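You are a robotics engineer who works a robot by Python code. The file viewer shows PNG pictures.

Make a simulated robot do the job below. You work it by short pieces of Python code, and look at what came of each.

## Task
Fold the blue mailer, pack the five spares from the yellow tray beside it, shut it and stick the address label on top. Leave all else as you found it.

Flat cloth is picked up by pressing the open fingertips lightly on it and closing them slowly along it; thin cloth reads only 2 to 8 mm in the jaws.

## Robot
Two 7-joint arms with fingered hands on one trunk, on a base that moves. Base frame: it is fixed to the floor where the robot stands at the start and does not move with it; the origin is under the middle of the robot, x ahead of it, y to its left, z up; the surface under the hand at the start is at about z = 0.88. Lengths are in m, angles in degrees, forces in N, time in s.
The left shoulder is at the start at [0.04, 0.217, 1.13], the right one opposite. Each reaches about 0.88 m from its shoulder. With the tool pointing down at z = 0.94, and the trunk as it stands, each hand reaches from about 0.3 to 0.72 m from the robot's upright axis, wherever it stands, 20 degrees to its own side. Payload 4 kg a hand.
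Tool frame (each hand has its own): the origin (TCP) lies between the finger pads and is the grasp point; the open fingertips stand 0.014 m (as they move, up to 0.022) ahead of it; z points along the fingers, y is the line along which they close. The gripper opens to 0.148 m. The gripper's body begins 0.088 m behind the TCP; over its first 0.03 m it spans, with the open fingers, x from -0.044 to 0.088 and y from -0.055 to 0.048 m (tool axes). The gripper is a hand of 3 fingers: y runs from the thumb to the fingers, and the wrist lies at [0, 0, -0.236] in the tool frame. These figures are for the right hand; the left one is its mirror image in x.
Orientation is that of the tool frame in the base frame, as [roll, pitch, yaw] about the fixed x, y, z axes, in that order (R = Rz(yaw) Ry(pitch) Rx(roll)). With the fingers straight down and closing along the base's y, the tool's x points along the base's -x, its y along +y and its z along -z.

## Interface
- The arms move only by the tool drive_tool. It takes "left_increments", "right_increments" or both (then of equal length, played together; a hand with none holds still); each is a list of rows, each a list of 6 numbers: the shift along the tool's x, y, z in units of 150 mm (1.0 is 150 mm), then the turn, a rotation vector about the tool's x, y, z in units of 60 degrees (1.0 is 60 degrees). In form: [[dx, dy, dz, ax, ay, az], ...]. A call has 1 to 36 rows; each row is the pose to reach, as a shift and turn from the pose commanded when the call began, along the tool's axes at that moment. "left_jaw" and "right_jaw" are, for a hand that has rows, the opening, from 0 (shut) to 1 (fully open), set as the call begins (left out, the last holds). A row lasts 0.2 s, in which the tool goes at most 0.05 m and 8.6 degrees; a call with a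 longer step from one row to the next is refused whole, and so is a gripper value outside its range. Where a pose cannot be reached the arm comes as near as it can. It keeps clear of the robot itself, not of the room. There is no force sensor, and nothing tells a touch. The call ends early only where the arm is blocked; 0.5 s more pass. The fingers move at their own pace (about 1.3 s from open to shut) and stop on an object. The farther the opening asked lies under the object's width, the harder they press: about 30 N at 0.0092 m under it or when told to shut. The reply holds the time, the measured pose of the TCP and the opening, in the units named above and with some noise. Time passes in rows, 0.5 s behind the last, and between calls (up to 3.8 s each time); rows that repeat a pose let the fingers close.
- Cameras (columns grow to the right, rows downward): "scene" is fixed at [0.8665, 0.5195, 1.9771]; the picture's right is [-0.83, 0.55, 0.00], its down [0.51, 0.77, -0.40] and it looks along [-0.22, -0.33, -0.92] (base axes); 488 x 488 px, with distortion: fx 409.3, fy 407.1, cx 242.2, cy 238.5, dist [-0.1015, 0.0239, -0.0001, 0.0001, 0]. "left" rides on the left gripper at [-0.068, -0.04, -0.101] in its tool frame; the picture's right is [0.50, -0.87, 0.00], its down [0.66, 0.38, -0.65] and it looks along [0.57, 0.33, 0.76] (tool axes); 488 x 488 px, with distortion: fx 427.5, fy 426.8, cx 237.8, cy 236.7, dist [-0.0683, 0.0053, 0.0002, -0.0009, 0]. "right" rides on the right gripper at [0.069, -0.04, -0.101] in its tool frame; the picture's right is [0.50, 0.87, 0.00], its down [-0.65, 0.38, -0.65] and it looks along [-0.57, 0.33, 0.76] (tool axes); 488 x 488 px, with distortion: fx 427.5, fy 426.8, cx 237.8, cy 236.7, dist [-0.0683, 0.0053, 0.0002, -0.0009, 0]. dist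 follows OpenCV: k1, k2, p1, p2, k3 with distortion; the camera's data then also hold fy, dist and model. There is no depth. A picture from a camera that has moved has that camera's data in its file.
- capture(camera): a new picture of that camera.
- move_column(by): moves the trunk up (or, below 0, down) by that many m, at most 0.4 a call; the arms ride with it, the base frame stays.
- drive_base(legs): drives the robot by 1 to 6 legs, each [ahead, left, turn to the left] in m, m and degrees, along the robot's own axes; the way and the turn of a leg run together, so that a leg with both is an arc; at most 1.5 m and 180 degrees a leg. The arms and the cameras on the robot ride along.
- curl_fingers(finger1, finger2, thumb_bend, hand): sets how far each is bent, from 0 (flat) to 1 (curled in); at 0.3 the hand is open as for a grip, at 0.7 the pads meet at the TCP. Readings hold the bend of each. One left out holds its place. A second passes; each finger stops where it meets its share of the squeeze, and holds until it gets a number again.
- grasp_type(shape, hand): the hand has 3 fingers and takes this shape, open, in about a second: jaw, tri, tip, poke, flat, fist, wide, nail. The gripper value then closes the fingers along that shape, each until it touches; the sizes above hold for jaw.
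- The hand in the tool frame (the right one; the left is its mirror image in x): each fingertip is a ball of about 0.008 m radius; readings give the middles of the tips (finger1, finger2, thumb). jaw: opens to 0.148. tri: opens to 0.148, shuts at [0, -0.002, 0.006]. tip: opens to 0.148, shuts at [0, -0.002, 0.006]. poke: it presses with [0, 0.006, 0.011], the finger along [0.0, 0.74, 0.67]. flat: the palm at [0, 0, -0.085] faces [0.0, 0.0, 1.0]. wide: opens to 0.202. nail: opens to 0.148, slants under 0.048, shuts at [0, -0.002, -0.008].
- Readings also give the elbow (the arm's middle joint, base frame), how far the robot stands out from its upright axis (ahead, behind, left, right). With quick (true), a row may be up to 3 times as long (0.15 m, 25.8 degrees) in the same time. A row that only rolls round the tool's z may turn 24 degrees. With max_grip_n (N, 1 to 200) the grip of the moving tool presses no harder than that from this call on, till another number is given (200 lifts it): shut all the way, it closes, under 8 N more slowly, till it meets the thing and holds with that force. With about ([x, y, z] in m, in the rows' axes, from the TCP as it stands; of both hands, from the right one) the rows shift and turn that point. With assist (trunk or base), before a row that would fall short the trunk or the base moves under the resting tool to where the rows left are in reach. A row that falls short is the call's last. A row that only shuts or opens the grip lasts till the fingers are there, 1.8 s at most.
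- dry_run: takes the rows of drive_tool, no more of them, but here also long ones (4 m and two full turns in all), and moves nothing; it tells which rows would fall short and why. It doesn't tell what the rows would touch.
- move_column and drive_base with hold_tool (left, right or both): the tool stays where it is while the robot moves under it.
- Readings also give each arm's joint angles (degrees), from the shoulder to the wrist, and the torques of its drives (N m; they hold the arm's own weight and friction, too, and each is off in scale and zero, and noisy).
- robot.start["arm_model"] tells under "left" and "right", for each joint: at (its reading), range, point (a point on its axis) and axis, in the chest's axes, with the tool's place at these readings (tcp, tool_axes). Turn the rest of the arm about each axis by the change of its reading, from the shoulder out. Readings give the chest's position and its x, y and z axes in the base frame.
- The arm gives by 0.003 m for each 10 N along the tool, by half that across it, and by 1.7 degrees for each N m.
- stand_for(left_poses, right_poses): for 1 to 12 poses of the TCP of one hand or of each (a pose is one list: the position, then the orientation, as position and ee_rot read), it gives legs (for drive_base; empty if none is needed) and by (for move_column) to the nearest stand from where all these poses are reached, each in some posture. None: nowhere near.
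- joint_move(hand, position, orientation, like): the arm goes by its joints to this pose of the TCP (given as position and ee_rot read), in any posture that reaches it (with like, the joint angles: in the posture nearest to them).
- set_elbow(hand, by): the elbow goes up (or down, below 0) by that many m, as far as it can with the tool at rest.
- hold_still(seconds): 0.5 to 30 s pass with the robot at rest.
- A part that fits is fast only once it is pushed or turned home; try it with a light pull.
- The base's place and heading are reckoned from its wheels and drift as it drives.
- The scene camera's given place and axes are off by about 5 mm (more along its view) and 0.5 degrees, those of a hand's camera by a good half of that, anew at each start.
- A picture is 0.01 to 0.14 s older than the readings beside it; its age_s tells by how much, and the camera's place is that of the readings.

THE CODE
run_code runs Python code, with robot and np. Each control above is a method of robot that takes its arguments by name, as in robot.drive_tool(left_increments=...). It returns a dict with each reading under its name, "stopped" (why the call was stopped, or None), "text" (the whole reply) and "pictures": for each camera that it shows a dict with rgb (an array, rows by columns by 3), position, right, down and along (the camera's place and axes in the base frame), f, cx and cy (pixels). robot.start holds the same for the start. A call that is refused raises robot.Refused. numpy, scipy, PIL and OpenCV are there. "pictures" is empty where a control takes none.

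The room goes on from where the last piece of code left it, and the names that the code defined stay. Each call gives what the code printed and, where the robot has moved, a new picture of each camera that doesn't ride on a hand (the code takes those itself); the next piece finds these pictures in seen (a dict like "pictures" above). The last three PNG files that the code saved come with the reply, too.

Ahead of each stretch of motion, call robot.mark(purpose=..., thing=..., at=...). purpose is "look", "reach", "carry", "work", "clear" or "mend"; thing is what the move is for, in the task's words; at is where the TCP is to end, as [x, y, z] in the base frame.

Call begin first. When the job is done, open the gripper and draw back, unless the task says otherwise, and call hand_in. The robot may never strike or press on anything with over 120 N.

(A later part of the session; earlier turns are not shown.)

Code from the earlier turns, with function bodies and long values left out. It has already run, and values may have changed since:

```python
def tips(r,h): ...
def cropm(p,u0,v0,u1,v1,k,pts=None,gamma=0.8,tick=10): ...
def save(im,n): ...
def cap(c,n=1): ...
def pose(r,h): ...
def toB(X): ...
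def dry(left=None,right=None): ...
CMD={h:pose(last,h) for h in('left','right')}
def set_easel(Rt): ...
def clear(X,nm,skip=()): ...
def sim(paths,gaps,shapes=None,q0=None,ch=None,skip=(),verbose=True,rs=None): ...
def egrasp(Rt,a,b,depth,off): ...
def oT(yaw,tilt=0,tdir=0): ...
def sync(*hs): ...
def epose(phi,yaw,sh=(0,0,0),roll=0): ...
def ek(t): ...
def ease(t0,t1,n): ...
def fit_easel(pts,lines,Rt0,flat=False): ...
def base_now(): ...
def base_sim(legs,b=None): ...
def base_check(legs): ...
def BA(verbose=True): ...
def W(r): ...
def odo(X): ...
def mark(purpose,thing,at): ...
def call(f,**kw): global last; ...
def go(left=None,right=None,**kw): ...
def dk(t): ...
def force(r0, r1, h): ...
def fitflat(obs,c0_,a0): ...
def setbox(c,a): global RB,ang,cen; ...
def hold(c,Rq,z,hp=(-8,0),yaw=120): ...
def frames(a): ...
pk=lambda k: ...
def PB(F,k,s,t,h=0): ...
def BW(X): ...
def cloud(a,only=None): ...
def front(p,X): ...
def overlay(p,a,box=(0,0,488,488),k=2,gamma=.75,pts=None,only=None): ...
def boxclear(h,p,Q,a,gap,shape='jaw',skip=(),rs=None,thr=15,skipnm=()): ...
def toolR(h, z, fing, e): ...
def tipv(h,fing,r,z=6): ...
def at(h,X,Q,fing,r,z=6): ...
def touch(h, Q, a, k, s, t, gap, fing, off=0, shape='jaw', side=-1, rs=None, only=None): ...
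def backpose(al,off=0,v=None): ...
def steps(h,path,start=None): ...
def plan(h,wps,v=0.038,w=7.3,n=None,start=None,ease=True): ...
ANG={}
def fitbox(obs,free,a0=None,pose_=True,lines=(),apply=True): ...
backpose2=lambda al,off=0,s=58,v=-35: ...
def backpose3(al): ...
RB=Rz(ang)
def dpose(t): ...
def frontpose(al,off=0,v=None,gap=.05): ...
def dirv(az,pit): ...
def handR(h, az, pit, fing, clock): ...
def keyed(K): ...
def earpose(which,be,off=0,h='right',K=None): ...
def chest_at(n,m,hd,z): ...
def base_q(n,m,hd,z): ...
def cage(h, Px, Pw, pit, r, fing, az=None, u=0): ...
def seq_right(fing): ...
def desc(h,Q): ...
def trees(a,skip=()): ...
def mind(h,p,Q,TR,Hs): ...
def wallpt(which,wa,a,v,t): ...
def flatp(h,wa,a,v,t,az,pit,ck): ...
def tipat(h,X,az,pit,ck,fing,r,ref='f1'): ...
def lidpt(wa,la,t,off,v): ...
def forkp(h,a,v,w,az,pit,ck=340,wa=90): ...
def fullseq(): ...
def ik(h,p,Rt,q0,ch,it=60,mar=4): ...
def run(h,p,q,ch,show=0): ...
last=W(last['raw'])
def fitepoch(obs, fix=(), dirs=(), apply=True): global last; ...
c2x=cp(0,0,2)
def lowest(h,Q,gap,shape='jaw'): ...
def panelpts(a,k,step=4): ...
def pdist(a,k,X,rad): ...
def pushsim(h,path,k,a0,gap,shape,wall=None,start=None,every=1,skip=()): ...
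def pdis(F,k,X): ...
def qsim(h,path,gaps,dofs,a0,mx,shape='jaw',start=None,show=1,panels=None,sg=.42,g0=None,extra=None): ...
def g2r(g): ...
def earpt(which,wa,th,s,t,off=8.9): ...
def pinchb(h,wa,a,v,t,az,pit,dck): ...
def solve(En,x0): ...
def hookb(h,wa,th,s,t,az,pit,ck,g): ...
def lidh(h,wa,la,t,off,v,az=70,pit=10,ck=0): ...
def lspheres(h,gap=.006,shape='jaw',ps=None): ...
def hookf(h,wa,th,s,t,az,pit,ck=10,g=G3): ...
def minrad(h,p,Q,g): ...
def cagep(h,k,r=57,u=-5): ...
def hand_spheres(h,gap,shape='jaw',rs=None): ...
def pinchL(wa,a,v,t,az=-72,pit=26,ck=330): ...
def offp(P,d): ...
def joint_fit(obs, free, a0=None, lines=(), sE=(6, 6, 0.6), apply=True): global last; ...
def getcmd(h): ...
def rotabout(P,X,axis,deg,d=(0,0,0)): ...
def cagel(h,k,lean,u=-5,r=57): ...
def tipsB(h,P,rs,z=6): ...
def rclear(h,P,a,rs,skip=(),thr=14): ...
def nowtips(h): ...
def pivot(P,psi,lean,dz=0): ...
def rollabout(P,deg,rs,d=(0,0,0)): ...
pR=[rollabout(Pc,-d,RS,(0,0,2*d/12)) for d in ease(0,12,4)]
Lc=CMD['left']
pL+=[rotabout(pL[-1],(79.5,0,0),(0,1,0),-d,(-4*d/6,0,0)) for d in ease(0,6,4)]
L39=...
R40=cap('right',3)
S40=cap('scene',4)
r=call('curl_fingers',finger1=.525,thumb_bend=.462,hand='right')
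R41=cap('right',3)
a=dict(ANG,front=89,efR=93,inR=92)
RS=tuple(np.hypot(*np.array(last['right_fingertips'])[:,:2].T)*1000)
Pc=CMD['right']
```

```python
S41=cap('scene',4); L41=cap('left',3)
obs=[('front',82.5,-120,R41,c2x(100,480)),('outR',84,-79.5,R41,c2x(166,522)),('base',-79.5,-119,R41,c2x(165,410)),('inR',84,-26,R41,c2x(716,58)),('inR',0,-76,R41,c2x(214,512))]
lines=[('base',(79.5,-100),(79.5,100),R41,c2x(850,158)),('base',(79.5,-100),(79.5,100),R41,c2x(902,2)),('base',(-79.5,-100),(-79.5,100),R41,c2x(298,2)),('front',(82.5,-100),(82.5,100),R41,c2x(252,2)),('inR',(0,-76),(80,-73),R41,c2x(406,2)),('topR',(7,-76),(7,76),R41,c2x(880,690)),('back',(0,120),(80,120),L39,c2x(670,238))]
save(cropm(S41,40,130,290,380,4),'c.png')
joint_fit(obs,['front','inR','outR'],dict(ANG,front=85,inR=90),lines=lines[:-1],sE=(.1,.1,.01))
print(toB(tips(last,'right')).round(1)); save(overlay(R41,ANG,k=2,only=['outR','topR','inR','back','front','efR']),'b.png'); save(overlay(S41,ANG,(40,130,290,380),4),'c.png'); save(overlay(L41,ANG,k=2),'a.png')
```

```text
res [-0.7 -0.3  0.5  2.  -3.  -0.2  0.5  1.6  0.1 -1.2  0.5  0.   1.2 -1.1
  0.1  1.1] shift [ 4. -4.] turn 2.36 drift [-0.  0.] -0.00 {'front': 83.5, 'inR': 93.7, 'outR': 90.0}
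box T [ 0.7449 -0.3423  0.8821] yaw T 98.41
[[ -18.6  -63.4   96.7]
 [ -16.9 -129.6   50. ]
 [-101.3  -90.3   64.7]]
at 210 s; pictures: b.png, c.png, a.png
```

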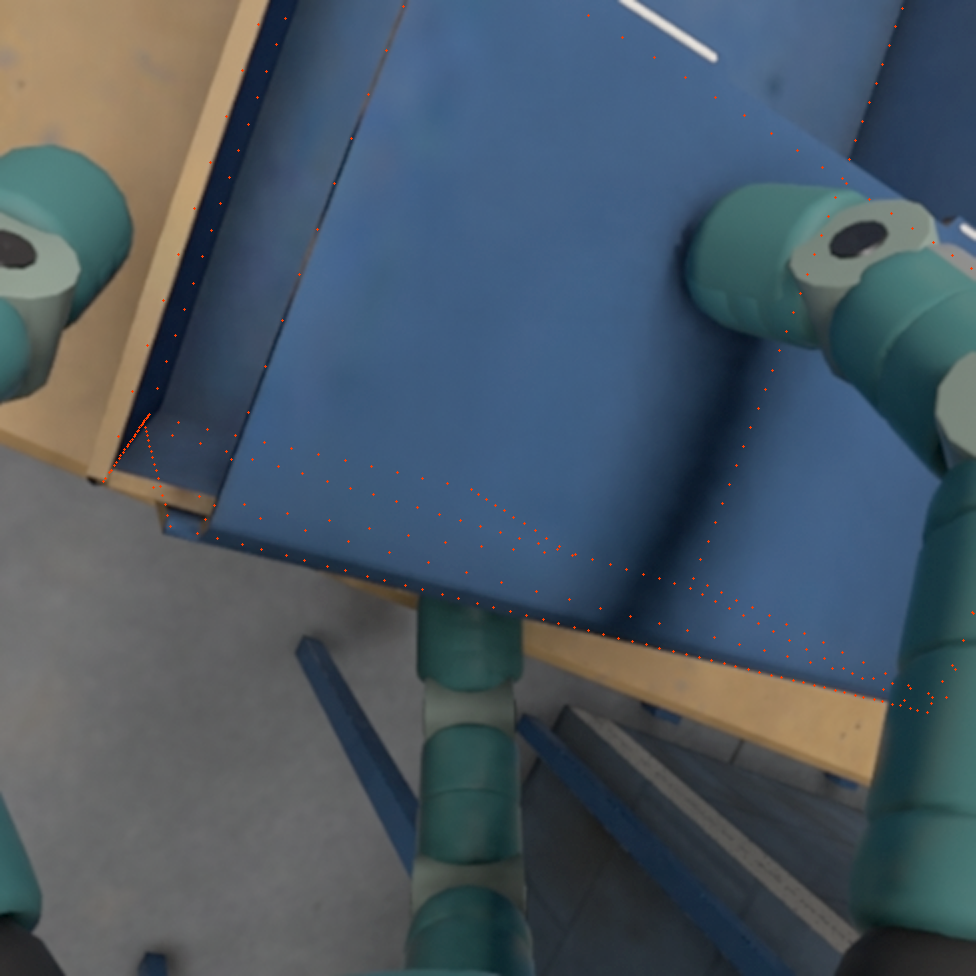

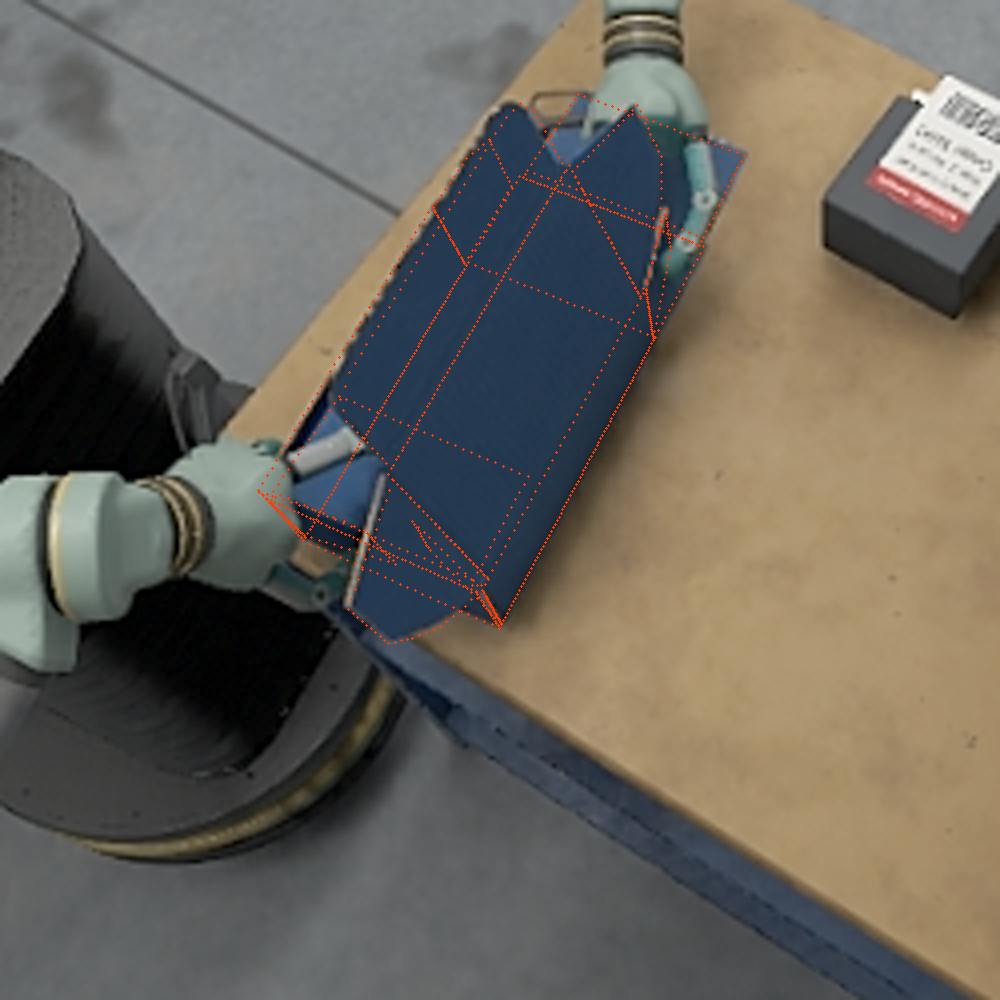

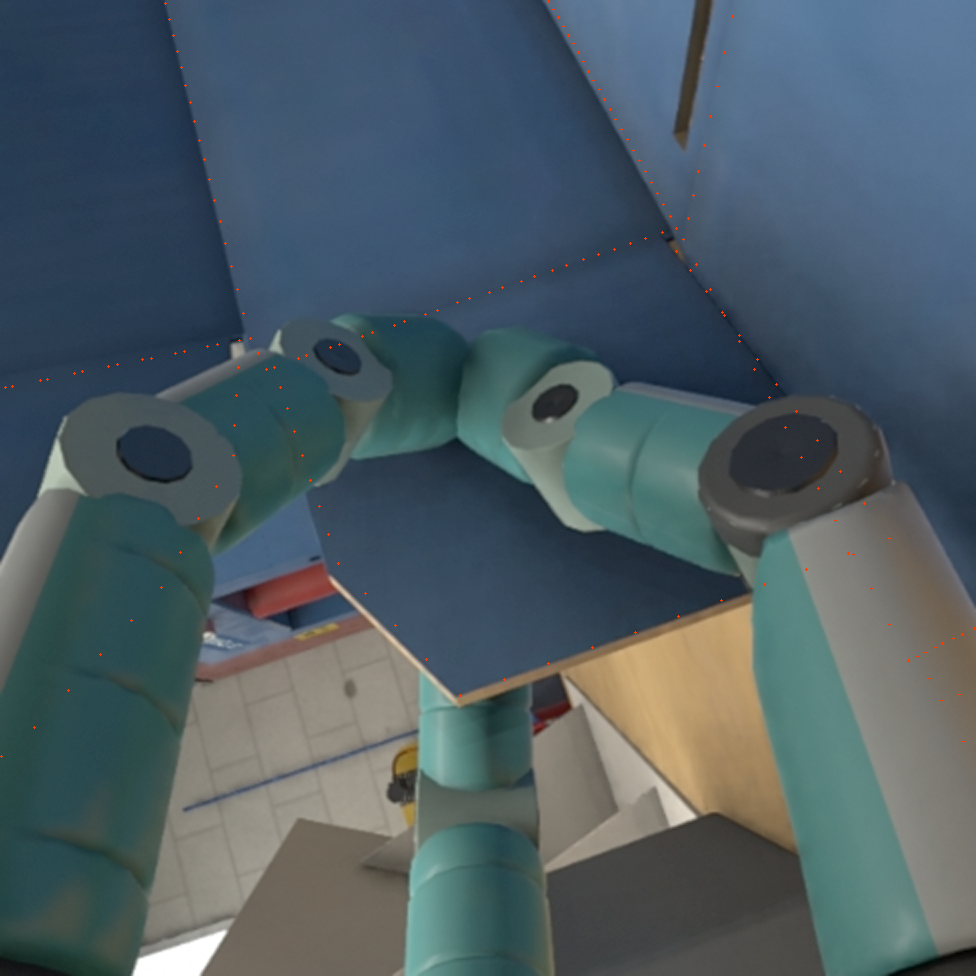

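```python
r=call('curl_fingers',thumb_bend=.505,hand='right'); print(r['right_fingertips'],r['right_bend'],toB(tips(last,'right')).round(1))
R42=cap('right',3); save(overlay(R42,dict(ANG,front=88),k=2,only=['outR','topR','inR','back','front','efR']),'a.png')
RS=tuple(np.hypot(*np.array(last['right_fingertips'])[:,:2].T)*1000); Pc=CMD['right']
pR=[rollabout(Pc,d,RS,(0,-1.5*d/12,-d/12)) for d in ease(0,12,3)]; print(tipsB('right',pR[-1],RS,7))
mark('work','right inner wall of the mailer',pR[-1][0])
r=go(right=pR); print(r['right_fingertips'],r['right_bend'],toB(tips(last,'right')).round(1))
R43=cap('right',3); save(overlay(R43,dict(ANG,front=88,inR=108),k=2,only=['outR','topR','inR','back','front','efR']),'b.png')
```

```text
[[0.0401, 0.0233, 0.0066], [-0.0398, 0.022, 0.0059], [0.0007, -0.0384, 0.0057]] [0.49, 0.5, 0.53] [[ -18.9  -64.6   96.9]
 [ -19.7 -130.6   51.9]
 [ -79.8  -92.7   67.4]]
[[ -17.2  -58.2   82.5]
 [ -18.5 -130.4   49.3]
 [ -79.2  -93.    63.5]]
right B [-41.3 -97.2  72.4] err [-0.2 -0.3  1.2] ang 0.2 gap 0.0571 q [ 91.  22. -84. 107. 117. -85. 111.] elbT [ 1.22 -0.38  1.14]
[[0.0384, 0.0227, 0.0072], [-0.0394, 0.0208, 0.0062], [0.0007, -0.0384, 0.0057]] [0.5, 0.5, 0.54] [[ -17.9  -60.    82.7]
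 [ -20.8 -131.    51. ]
 [ -79.5  -93.1   66.3]]
at 212 s; pictures: scene, a.png, b.png
```

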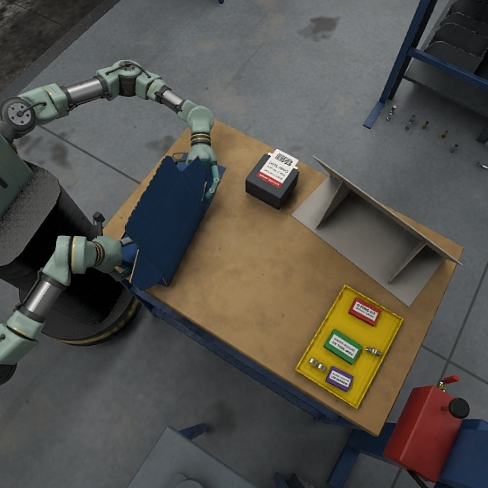

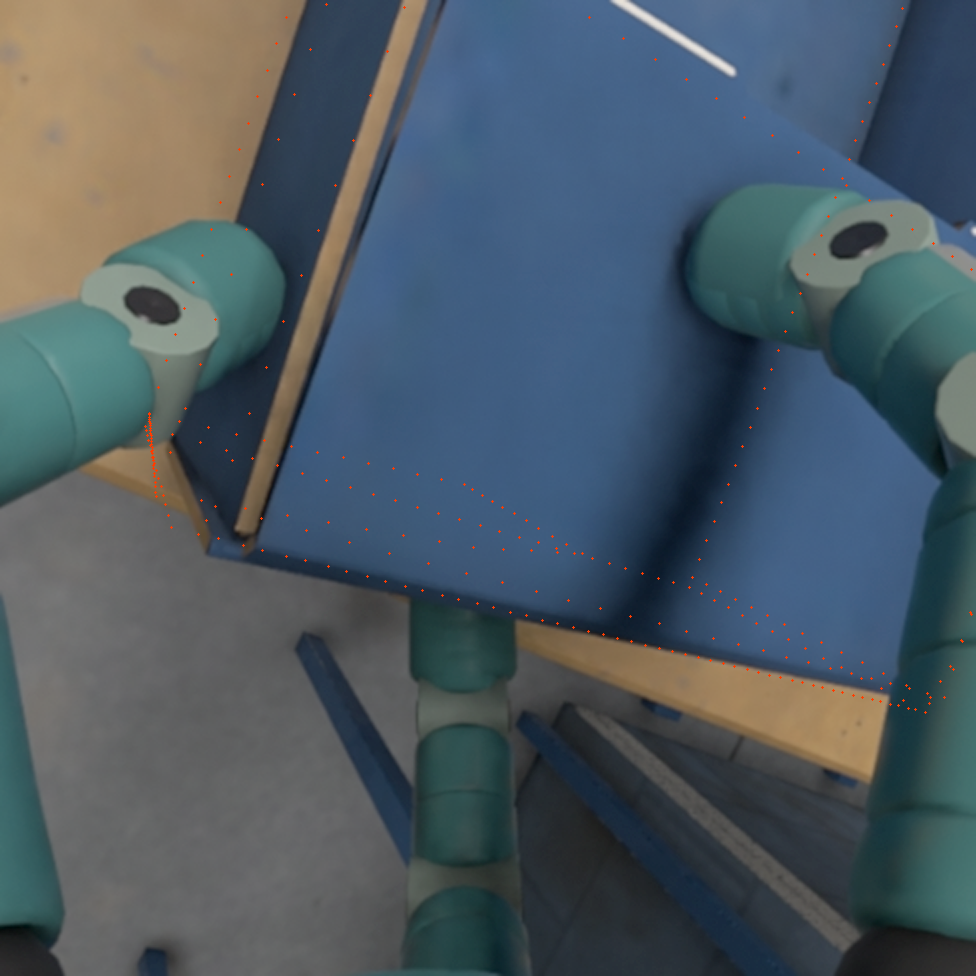

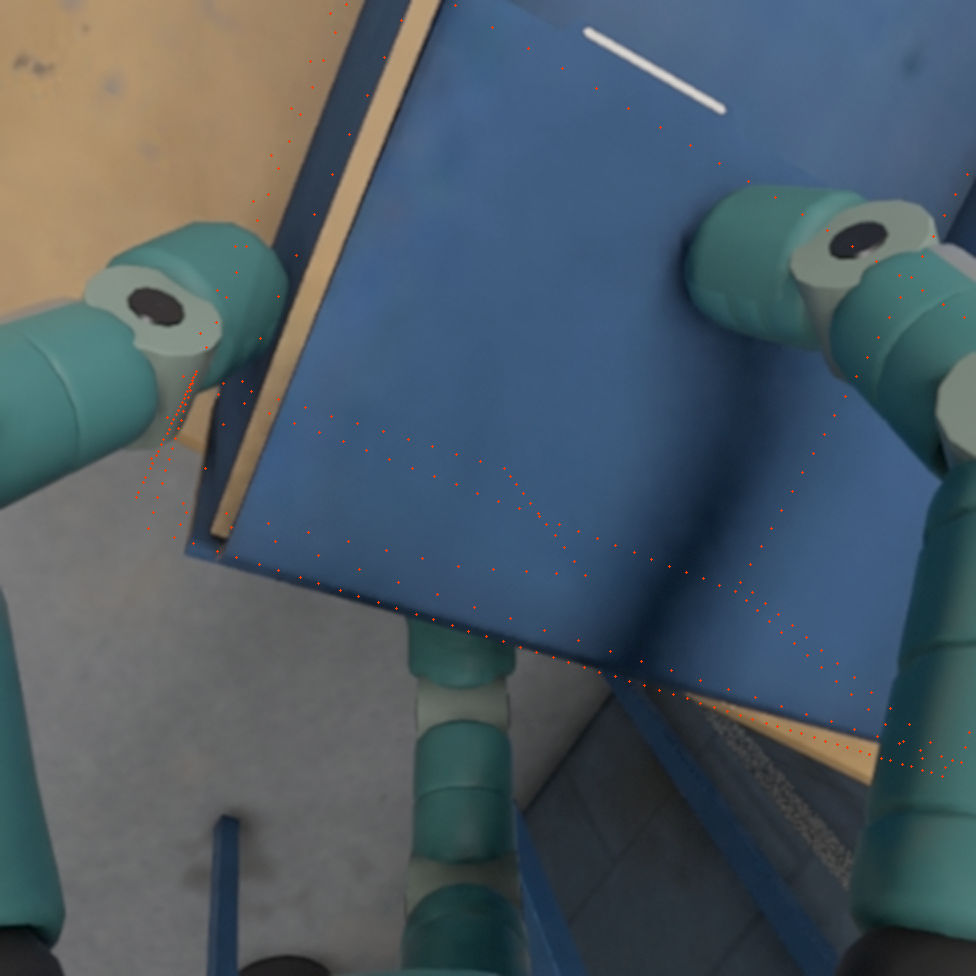

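```python
obs=[('front',82.5,-120,R43,c2x(220,537)),('outR',84,-79.5,R43,c2x(188,546)),('inR',84,-26,R43,c2x(724,110)),('inR',84,-59,R43,c2x(585,32))]
lines=[('base',(79.5,-100),(79.5,100),R43,c2x(948,232)),('base',(-81.2,-100),(-81.2,100),R43,c2x(364,2)),('base',(-81.2,-100),(-81.2,100),R43,c2x(274,243)),('front',(82.5,-100),(82.5,100),R43,c2x(426,2)),('outR',(84,-76),(84,76),R43,c2x(870,731)),('outR',(84,-76),(84,76),R43,c2x(400,603))]
S43=cap('scene',4); L43=cap('left',3)
joint_fit(obs,['front','inR','outR'],dict(ANG,front=92,inR=105),lines=lines,sE=(.1,.1,.01))
RS=tuple(np.hypot(*np.array(last['right_fingertips'])[:,:2].T)*1000); Pc=CMD['right']; print(toB(tips(last,'right')).round(1),toB(Pc[0]))
for d,dz in((8,-5),(14,-10),(14,-16)):
    P=rollabout(Pc,d,RS,(0,0,dz)); print(d,tipsB('right',P,RS,7).tolist(),desc('right',P[1])[:2],rclear('right',P,dict(ANG,inR=130),RS,skip=('inR',)))
    print('   ',[tipsB('right',P,(r1,45,38),6)[0].tolist() for r1 in(20,0,-12)])
save(overlay(S43,ANG,(40,130,290,380),4),'c.png'); save(overlay(R43,ANG,k=2,only=['outR','topR','inR','back','front','efR']),'b.png')
```

```text
res [-0.2 -0.1  2.9 -0.   0.4  1.1 -7.2 -3.9  0.2 -0.   0.4 -0.2 -0.7 -0. ] shift [3.8 0.6] turn 1.71 drift [-0. -0.] -0.00 {'front': 91.8, 'inR': 105.7, 'outR': 91.7}
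box T [ 0.7437 -0.3386  0.8821] yaw T 100.12
[[ -23.5  -60.    82.7]
 [ -28.5 -130.9   51. ]
 [ -86.   -91.2   66.3]] [-47.80490051 -96.2090324   71.27217209]
8 [[-23.7, -56.3, 68.3], [-26.7, -129.7, 44.6], [-85.8, -91.2, 58.5]] (94, 72) front:-1thtip efR:5f2tip outR:-1f2tip
    [[-36.8, -76.5, 63.1], [-47.4, -92.7, 58.1], [-53.8, -102.4, 55.2]]
14 [[-24.1, -54.6, 56.8], [-26.8, -129.8, 39.5], [-85.9, -91.3, 53.5]] (110, 76) front:-1thtip efR:5f2tip outR:-1f2tip
    [[-37.0, -75.4, 54.1], [-47.5, -92.1, 51.1], [-53.9, -102.1, 49.3]]
14 [[-24.1, -54.6, 50.8], [-26.8, -129.8, 33.5], [-85.9, -91.3, 47.5]] (110, 76) front:-2thtip efR:5f2tip outR:-1f2tip
    [[-37.0, -75.4, 48.1], [-47.5, -92.1, 45.1], [-53.9, -102.1, 43.3]]
at 212 s; pictures: c.png, b.png
```

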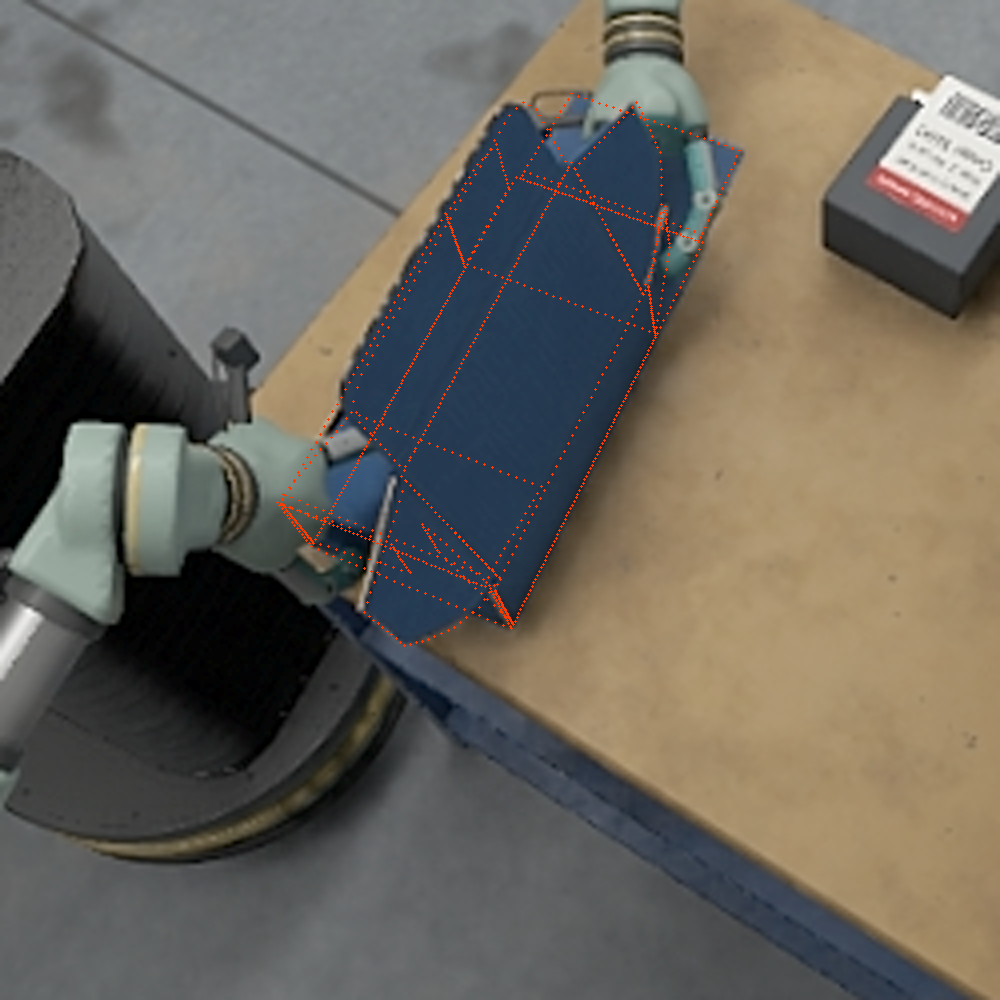

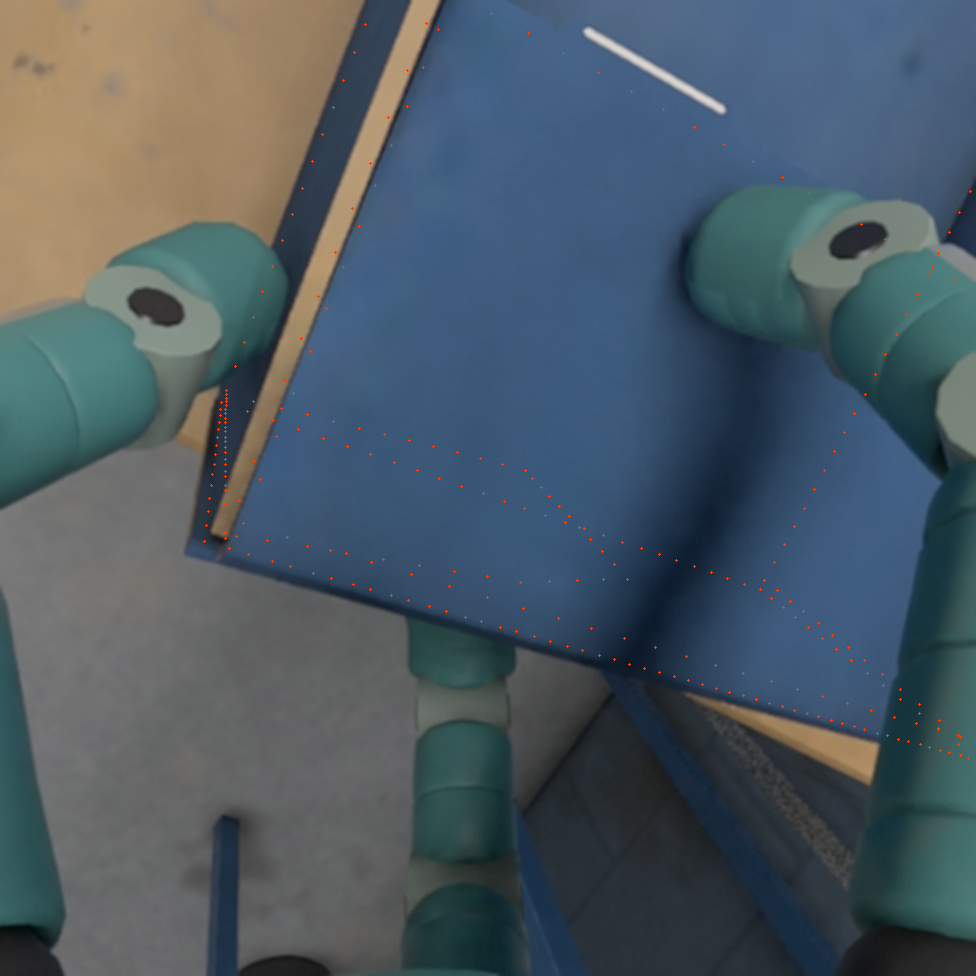

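```python
pR=[rollabout(Pc,d,RS,(-1.5*d/14,-2*d/14,-11*d/14)) for d in ease(0,14,4)]
mark('work','right inner wall of the mailer',pR[-1][0])
r=go(right=pR); print(r['right_fingertips'],toB(tips(last,'right')).round(1)); r44=last
R44=cap('right',3); save(overlay(R44,dict(ANG,inR=127),k=2,only=['outR','topR','inR','back','front','efR']),'a.png')
if abs(toB(pose(last,'right')[0])[2]-toB(pR[-1][0])[2])<3.5:
    r=call('curl_fingers',finger1=.70,hand='right'); print(r['right_fingertips'],r['right_bend'],toB(tips(last,'right')).round(1))
    R45=cap('right',3); save(overlay(R45,dict(ANG,inR=150),k=2,only=['outR','topR','inR','back','front','efR']),'b.png')
```

```text
right B [-48.7 -94.4  60.5] err [-0.2  1.1  4.6] ang 0.3 gap 0.0562 q [ 96.  14. -90.  95. 132. -95. 108.] elbT [ 1.18 -0.38  1.16]
[[0.0401, 0.0231, 0.0072], [-0.0382, 0.0188, 0.0059], [-0.0003, -0.0362, 0.0051]] [[ -24.9  -54.    60.3]
 [ -31.9 -130.5   44.5]
 [ -85.2  -93.    58.9]]
at 213 s; pictures: scene, a.png
```

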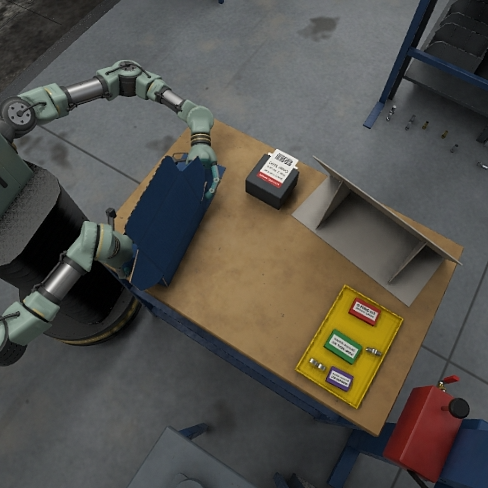

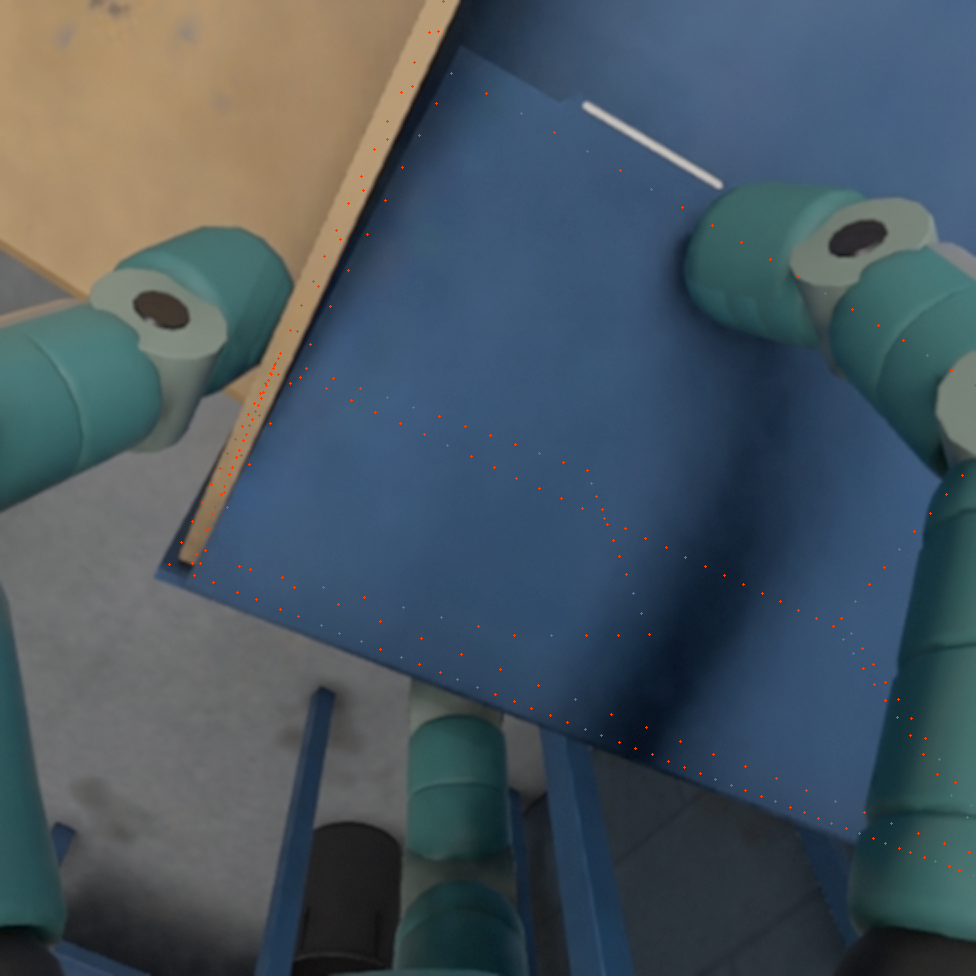

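```python
r=call('curl_fingers',finger1=.70,hand='right'); print(r['right_fingertips'],r['right_bend'],toB(tips(last,'right')).round(1),toB(pose(last,'right')[0]),force(r44,last,'right'))
R45=cap('right',3); save(overlay(R45,dict(ANG,inR=145),k=2,only=['outR','topR','inR','back','front','efR']),'b.png')
```

```text
[[0.0339, 0.0179, 0.0068], [-0.0393, 0.0166, 0.0053], [0.0001, -0.0423, 0.0061]] [0.53, 0.51, 0.52] [[ -29.7  -61.1   57.3]
 [ -33.2 -132.8   42.8]
 [ -90.6  -93.5   56.2]] [-47.97488471 -95.44804594  58.12380682] [ 1.8  0.3 -4.3]
at 215 s; pictures: scene, b.png
```

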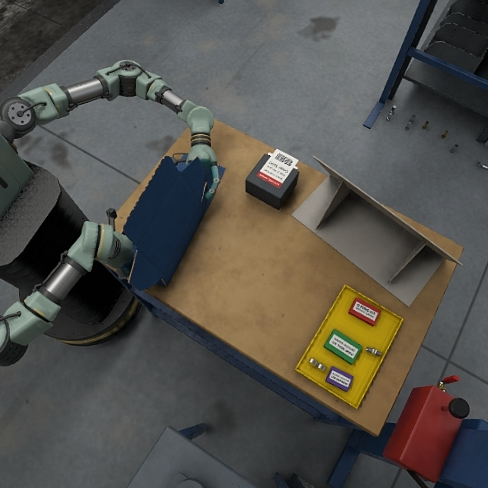

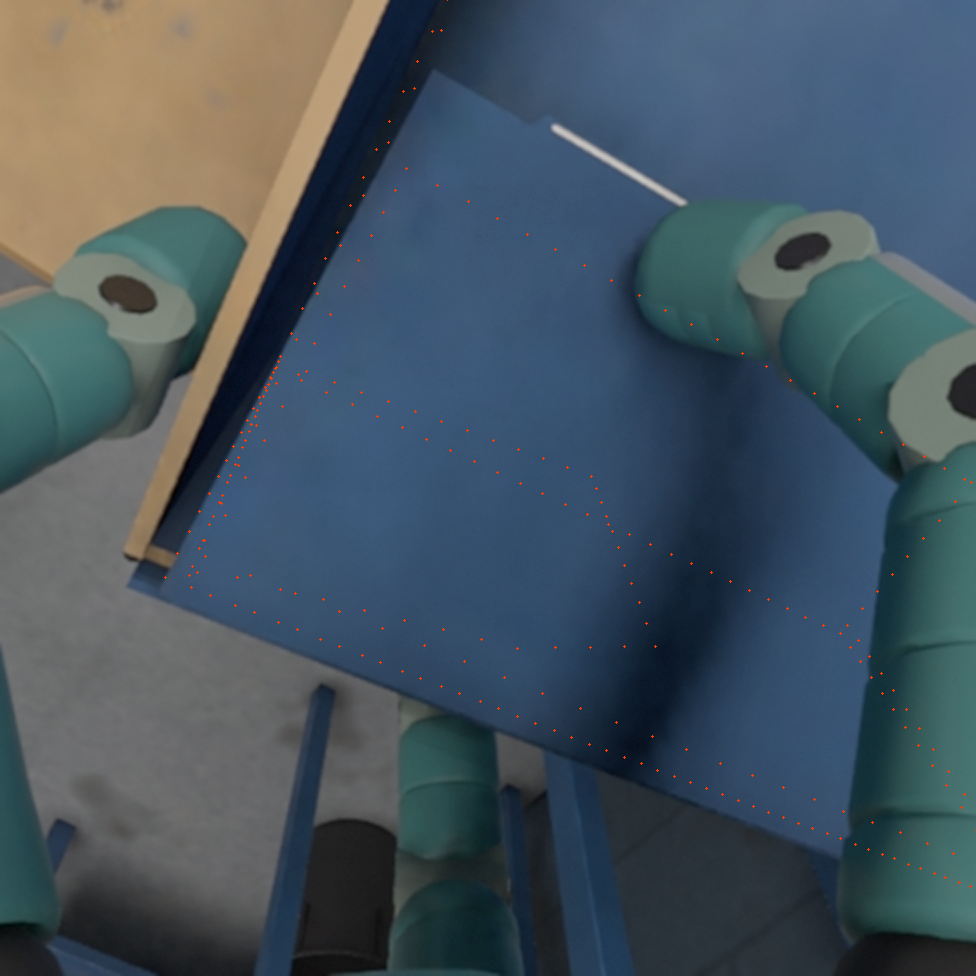

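```python
r45=last
r=call('curl_fingers',finger1=.72,hand='right'); print(r['right_fingertips'],r['right_bend'],toB(tips(last,'right')).round(1),toB(pose(last,'right')[0]),force(r45,last,'right'))
R46=cap('right',3); save(overlay(R46,dict(ANG,inR=135),k=2,only=['outR','topR','inR','back','front','efR']),'b.png')
```

```text
[[0.0256, 0.0162, 0.0098], [-0.0397, 0.0171, 0.007], [0.0002, -0.044, 0.0067]] [0.57, 0.51, 0.51] [[ -32.   -68.5   52.6]
 [ -32.9 -132.8   40.9]
 [ -92.4  -93.2   55.7]] [-48.05826481 -95.39283942  58.02380682] [-0.3 -0.4  0.5]
at 216 s; pictures: scene, b.png
```

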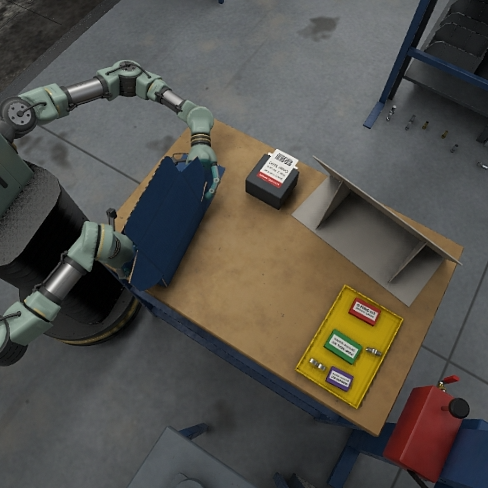

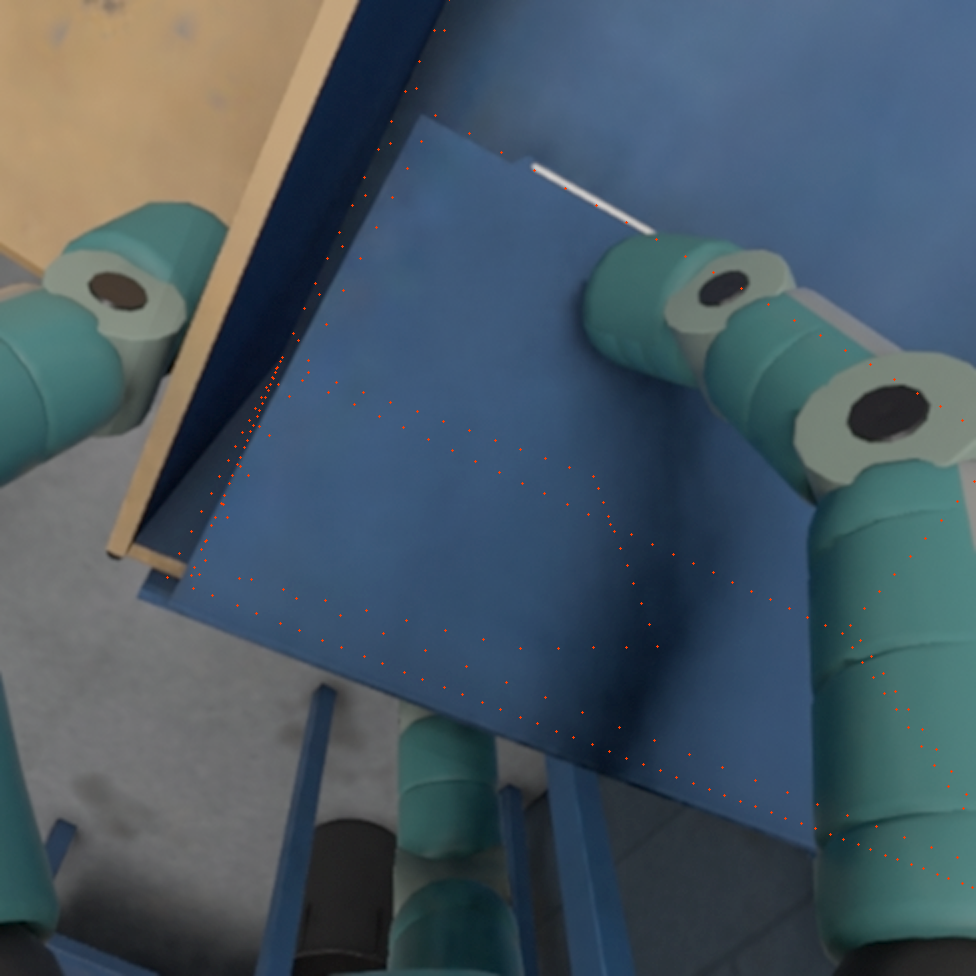

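```python
r=call('curl_fingers',finger1=.86,hand='right'); print(r['right_fingertips'],r['right_bend'],toB(tips(last,'right')).round(1))
r=go(right=[CMD['right']]*4,max_grip_n=28); print(r['right_fingertips'],r['right_bend'],toB(tips(last,'right')).round(1))
R47=cap('right',3); save(overlay(R47,dict(ANG,inR=155,front=86),k=2,only=['outR','topR','inR','back','front','efR']),'b.png')
```

```text
[[0.0205, 0.0104, 0.0101], [-0.0413, 0.0252, 0.0056], [-0.0005, -0.045, 0.0059]] [0.61, 0.49, 0.5] [[ -37.8  -73.3   51.8]
 [ -24.7 -134.7   41.2]
 [ -93.3  -94.    56.4]]
right B [-48.  -95.8  58.3] err [ 0.6 -0.4  2.4] ang 0.5 gap 0.0415 q [ 96.  14. -90.  95. 132. -95. 108.] elbT [ 1.17 -0.38  1.17]
[[0.0205, 0.0104, 0.0101], [-0.0388, 0.0224, 0.0069], [0.0, -0.0437, 0.0058]] [0.61, 0.5, 0.51] [[ -37.8  -73.7   52. ]
 [ -27.5 -132.4   41.1]
 [ -92.   -94.    56.8]]
at 218 s; pictures: scene, b.png
```

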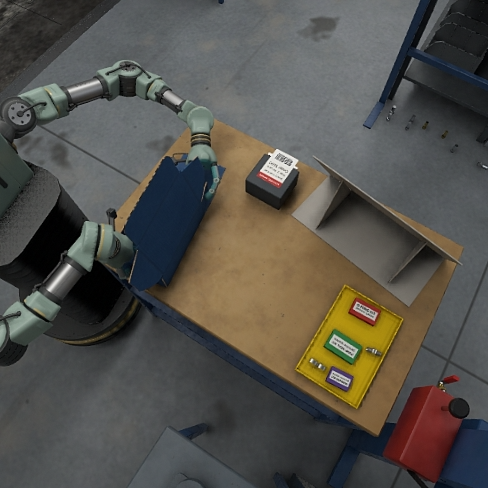

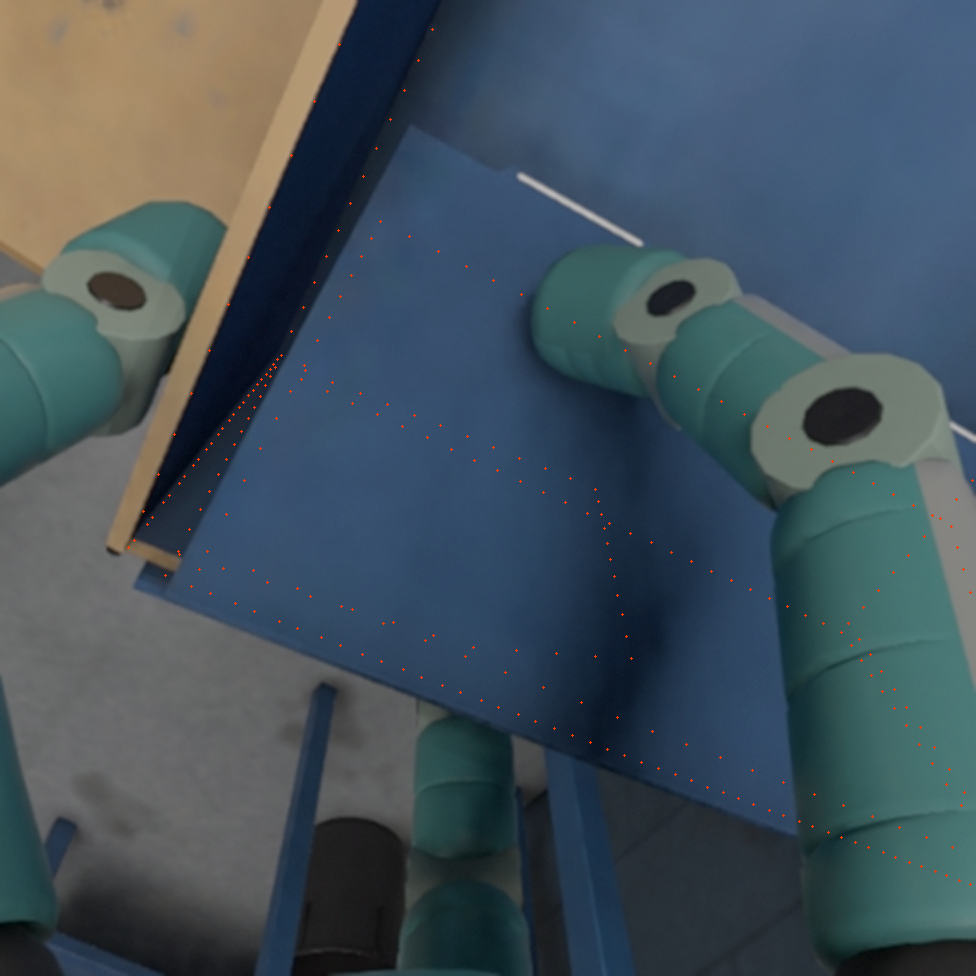

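```python
r47=last
r=call('curl_fingers',finger1=.86,hand='right'); print(r['right_fingertips'],r['right_bend'],toB(tips(last,'right')).round(1),force(r47,last,'right'),toB(pose(last,'right')[0]))
R48=cap('right',3); save(overlay(R48,dict(ANG,inR=150,front=86),k=2,only=['outR','topR','inR','back','front','efR']),'b.png')
```

```text
[[0.0058, 0.0011, 0.0025], [-0.0407, 0.0225, 0.0048], [0.0004, -0.0451, 0.0056]] [0.72, 0.49, 0.5] [[ -47.   -89.    56.9]
 [ -27.4 -134.1   42.5]
 [ -93.4  -93.    57. ]] [ 0.6  2.3 -1.8] [-48.03123188 -95.17087271  58.12380682]
at 220 s; pictures: scene, b.png
```

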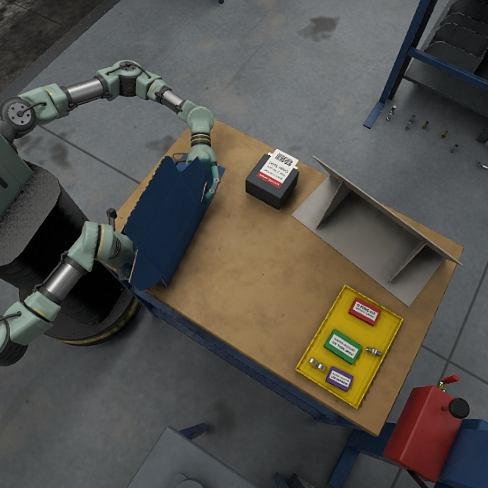

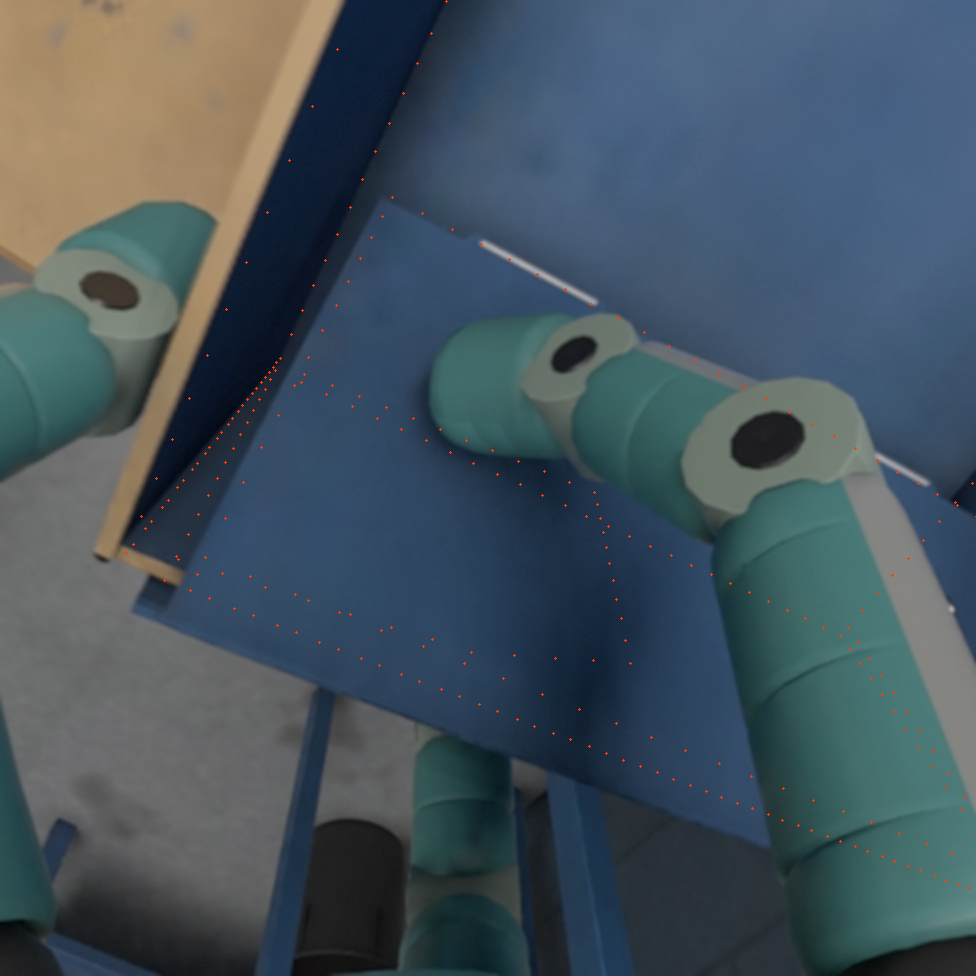

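```python
r48=last
r=call('curl_fingers',finger1=.92,hand='right'); print(r['right_fingertips'],r['right_bend'],toB(tips(last,'right')).round(1),force(r47,last,'right'),toB(pose(last,'right')[0]))
R49=cap('right',3); save(overlay(R49,dict(ANG,inR=168,outR=88,front=85),k=2,only=['outR','topR','inR','back','front','efR']),'b.png')
```

```text
[[-0.0027, -0.0024, -0.0032], [-0.0397, 0.0244, 0.0075], [0.0004, -0.0451, 0.0056]] [0.77, 0.49, 0.5] [[ -50.5  -99.2   60.5]
 [ -26.1 -133.4   39.6]
 [ -93.6  -93.5   56.6]] [-0.6  0.9 -2.2] [-48.25091728 -95.86494643  57.72380682]
at 221 s; pictures: scene, b.png
```

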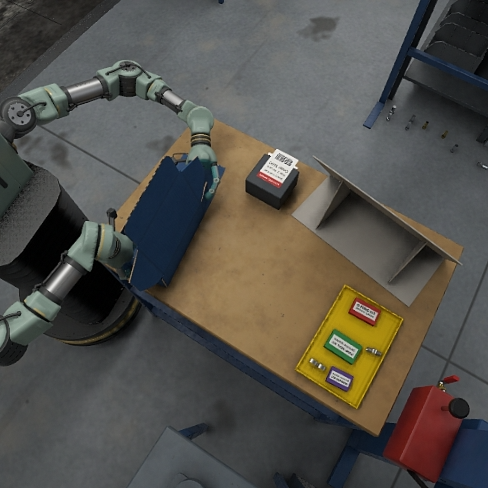

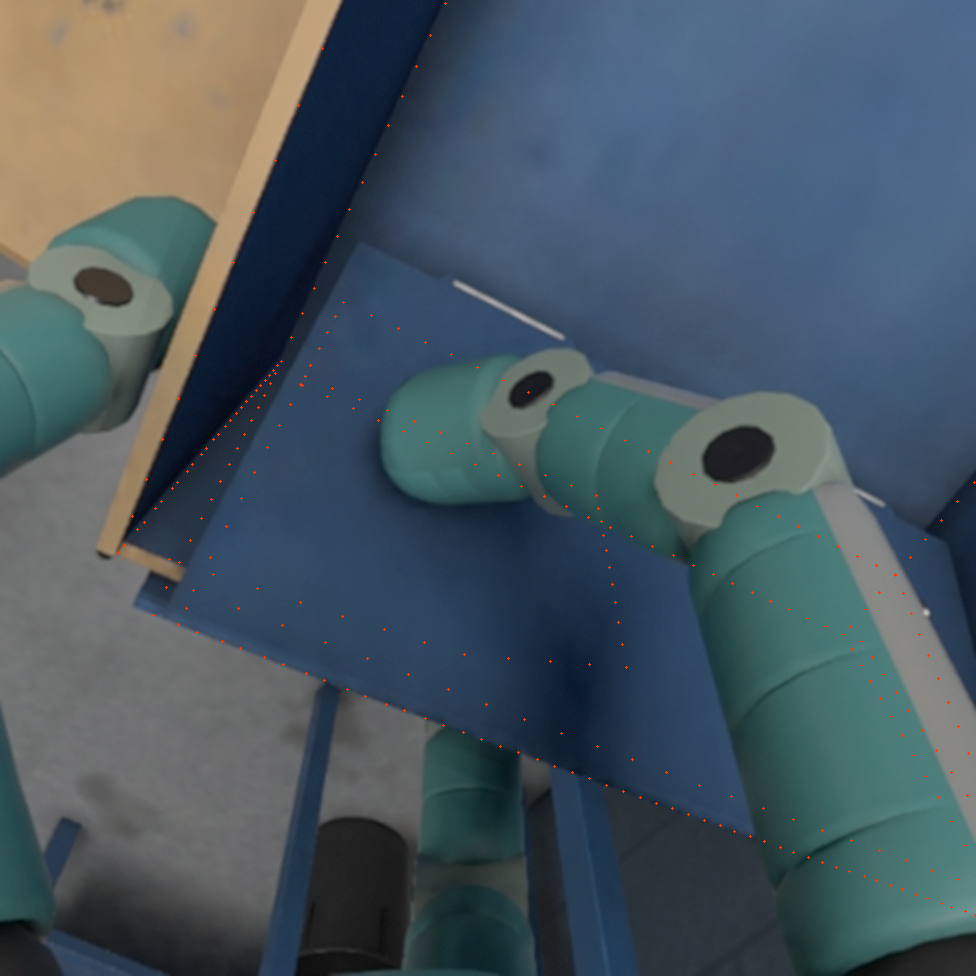

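```python
Pc=CMD['right']; pR=[offp(Pc,RB@np.array([0,-9,-12])/1000*f) for f in ease(0,1,3)]
mark('work','right inner wall of the mailer',pR[-1][0])
r=go(right=pR); print(r['right_fingertips'],toB(tips(last,'right')).round(1))
R50=cap('right',3); save(overlay(R50,dict(ANG,inR=172,outR=86,front=84),k=2,only=['outR','topR','inR','back','front','efR']),'a.png')
r=call('curl_fingers',finger2=.565,thumb_bend=.53,hand='right'); print(r['right_fingertips'],r['right_bend'],toB(tips(last,'right')).round(1),force(r47,last,'right'),toB(pose(last,'right')[0]))
R51=cap('right',3); save(overlay(R51,dict(ANG,inR=176,outR=90,front=87),k=2,only=['outR','topR','inR','back','front','efR']),'b.png')
```

```text
right B [ -48.4 -103.2   46.5] err [0.1 1.3 2.6] ang 0.3 gap 0.0272 q [ 94.  15. -90.  96. 130. -94. 108.] elbT [ 1.18 -0.37  1.15]
[[-0.0037, -0.0049, -0.0047], [-0.0411, 0.0223, 0.0061], [0.0004, -0.0451, 0.0056]] [[ -53.  -107.8   50.7]
 [ -28.1 -142.2   29.4]
 [ -93.8 -101.    45.3]]
[[-0.004, -0.0043, -0.0039], [-0.0322, 0.0191, 0.0067], [-0.0003, -0.0403, 0.0061]] [0.78, 0.54, 0.53] [[ -54.  -109.3   48.4]
 [ -32.7 -134.8   29.7]
 [ -90.6 -102.9   42.9]] [-1.2  2.3  1.2] [ -49.9429281  -104.57913597   45.02380682]
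at 223 s; pictures: scene, a.png, b.png
```

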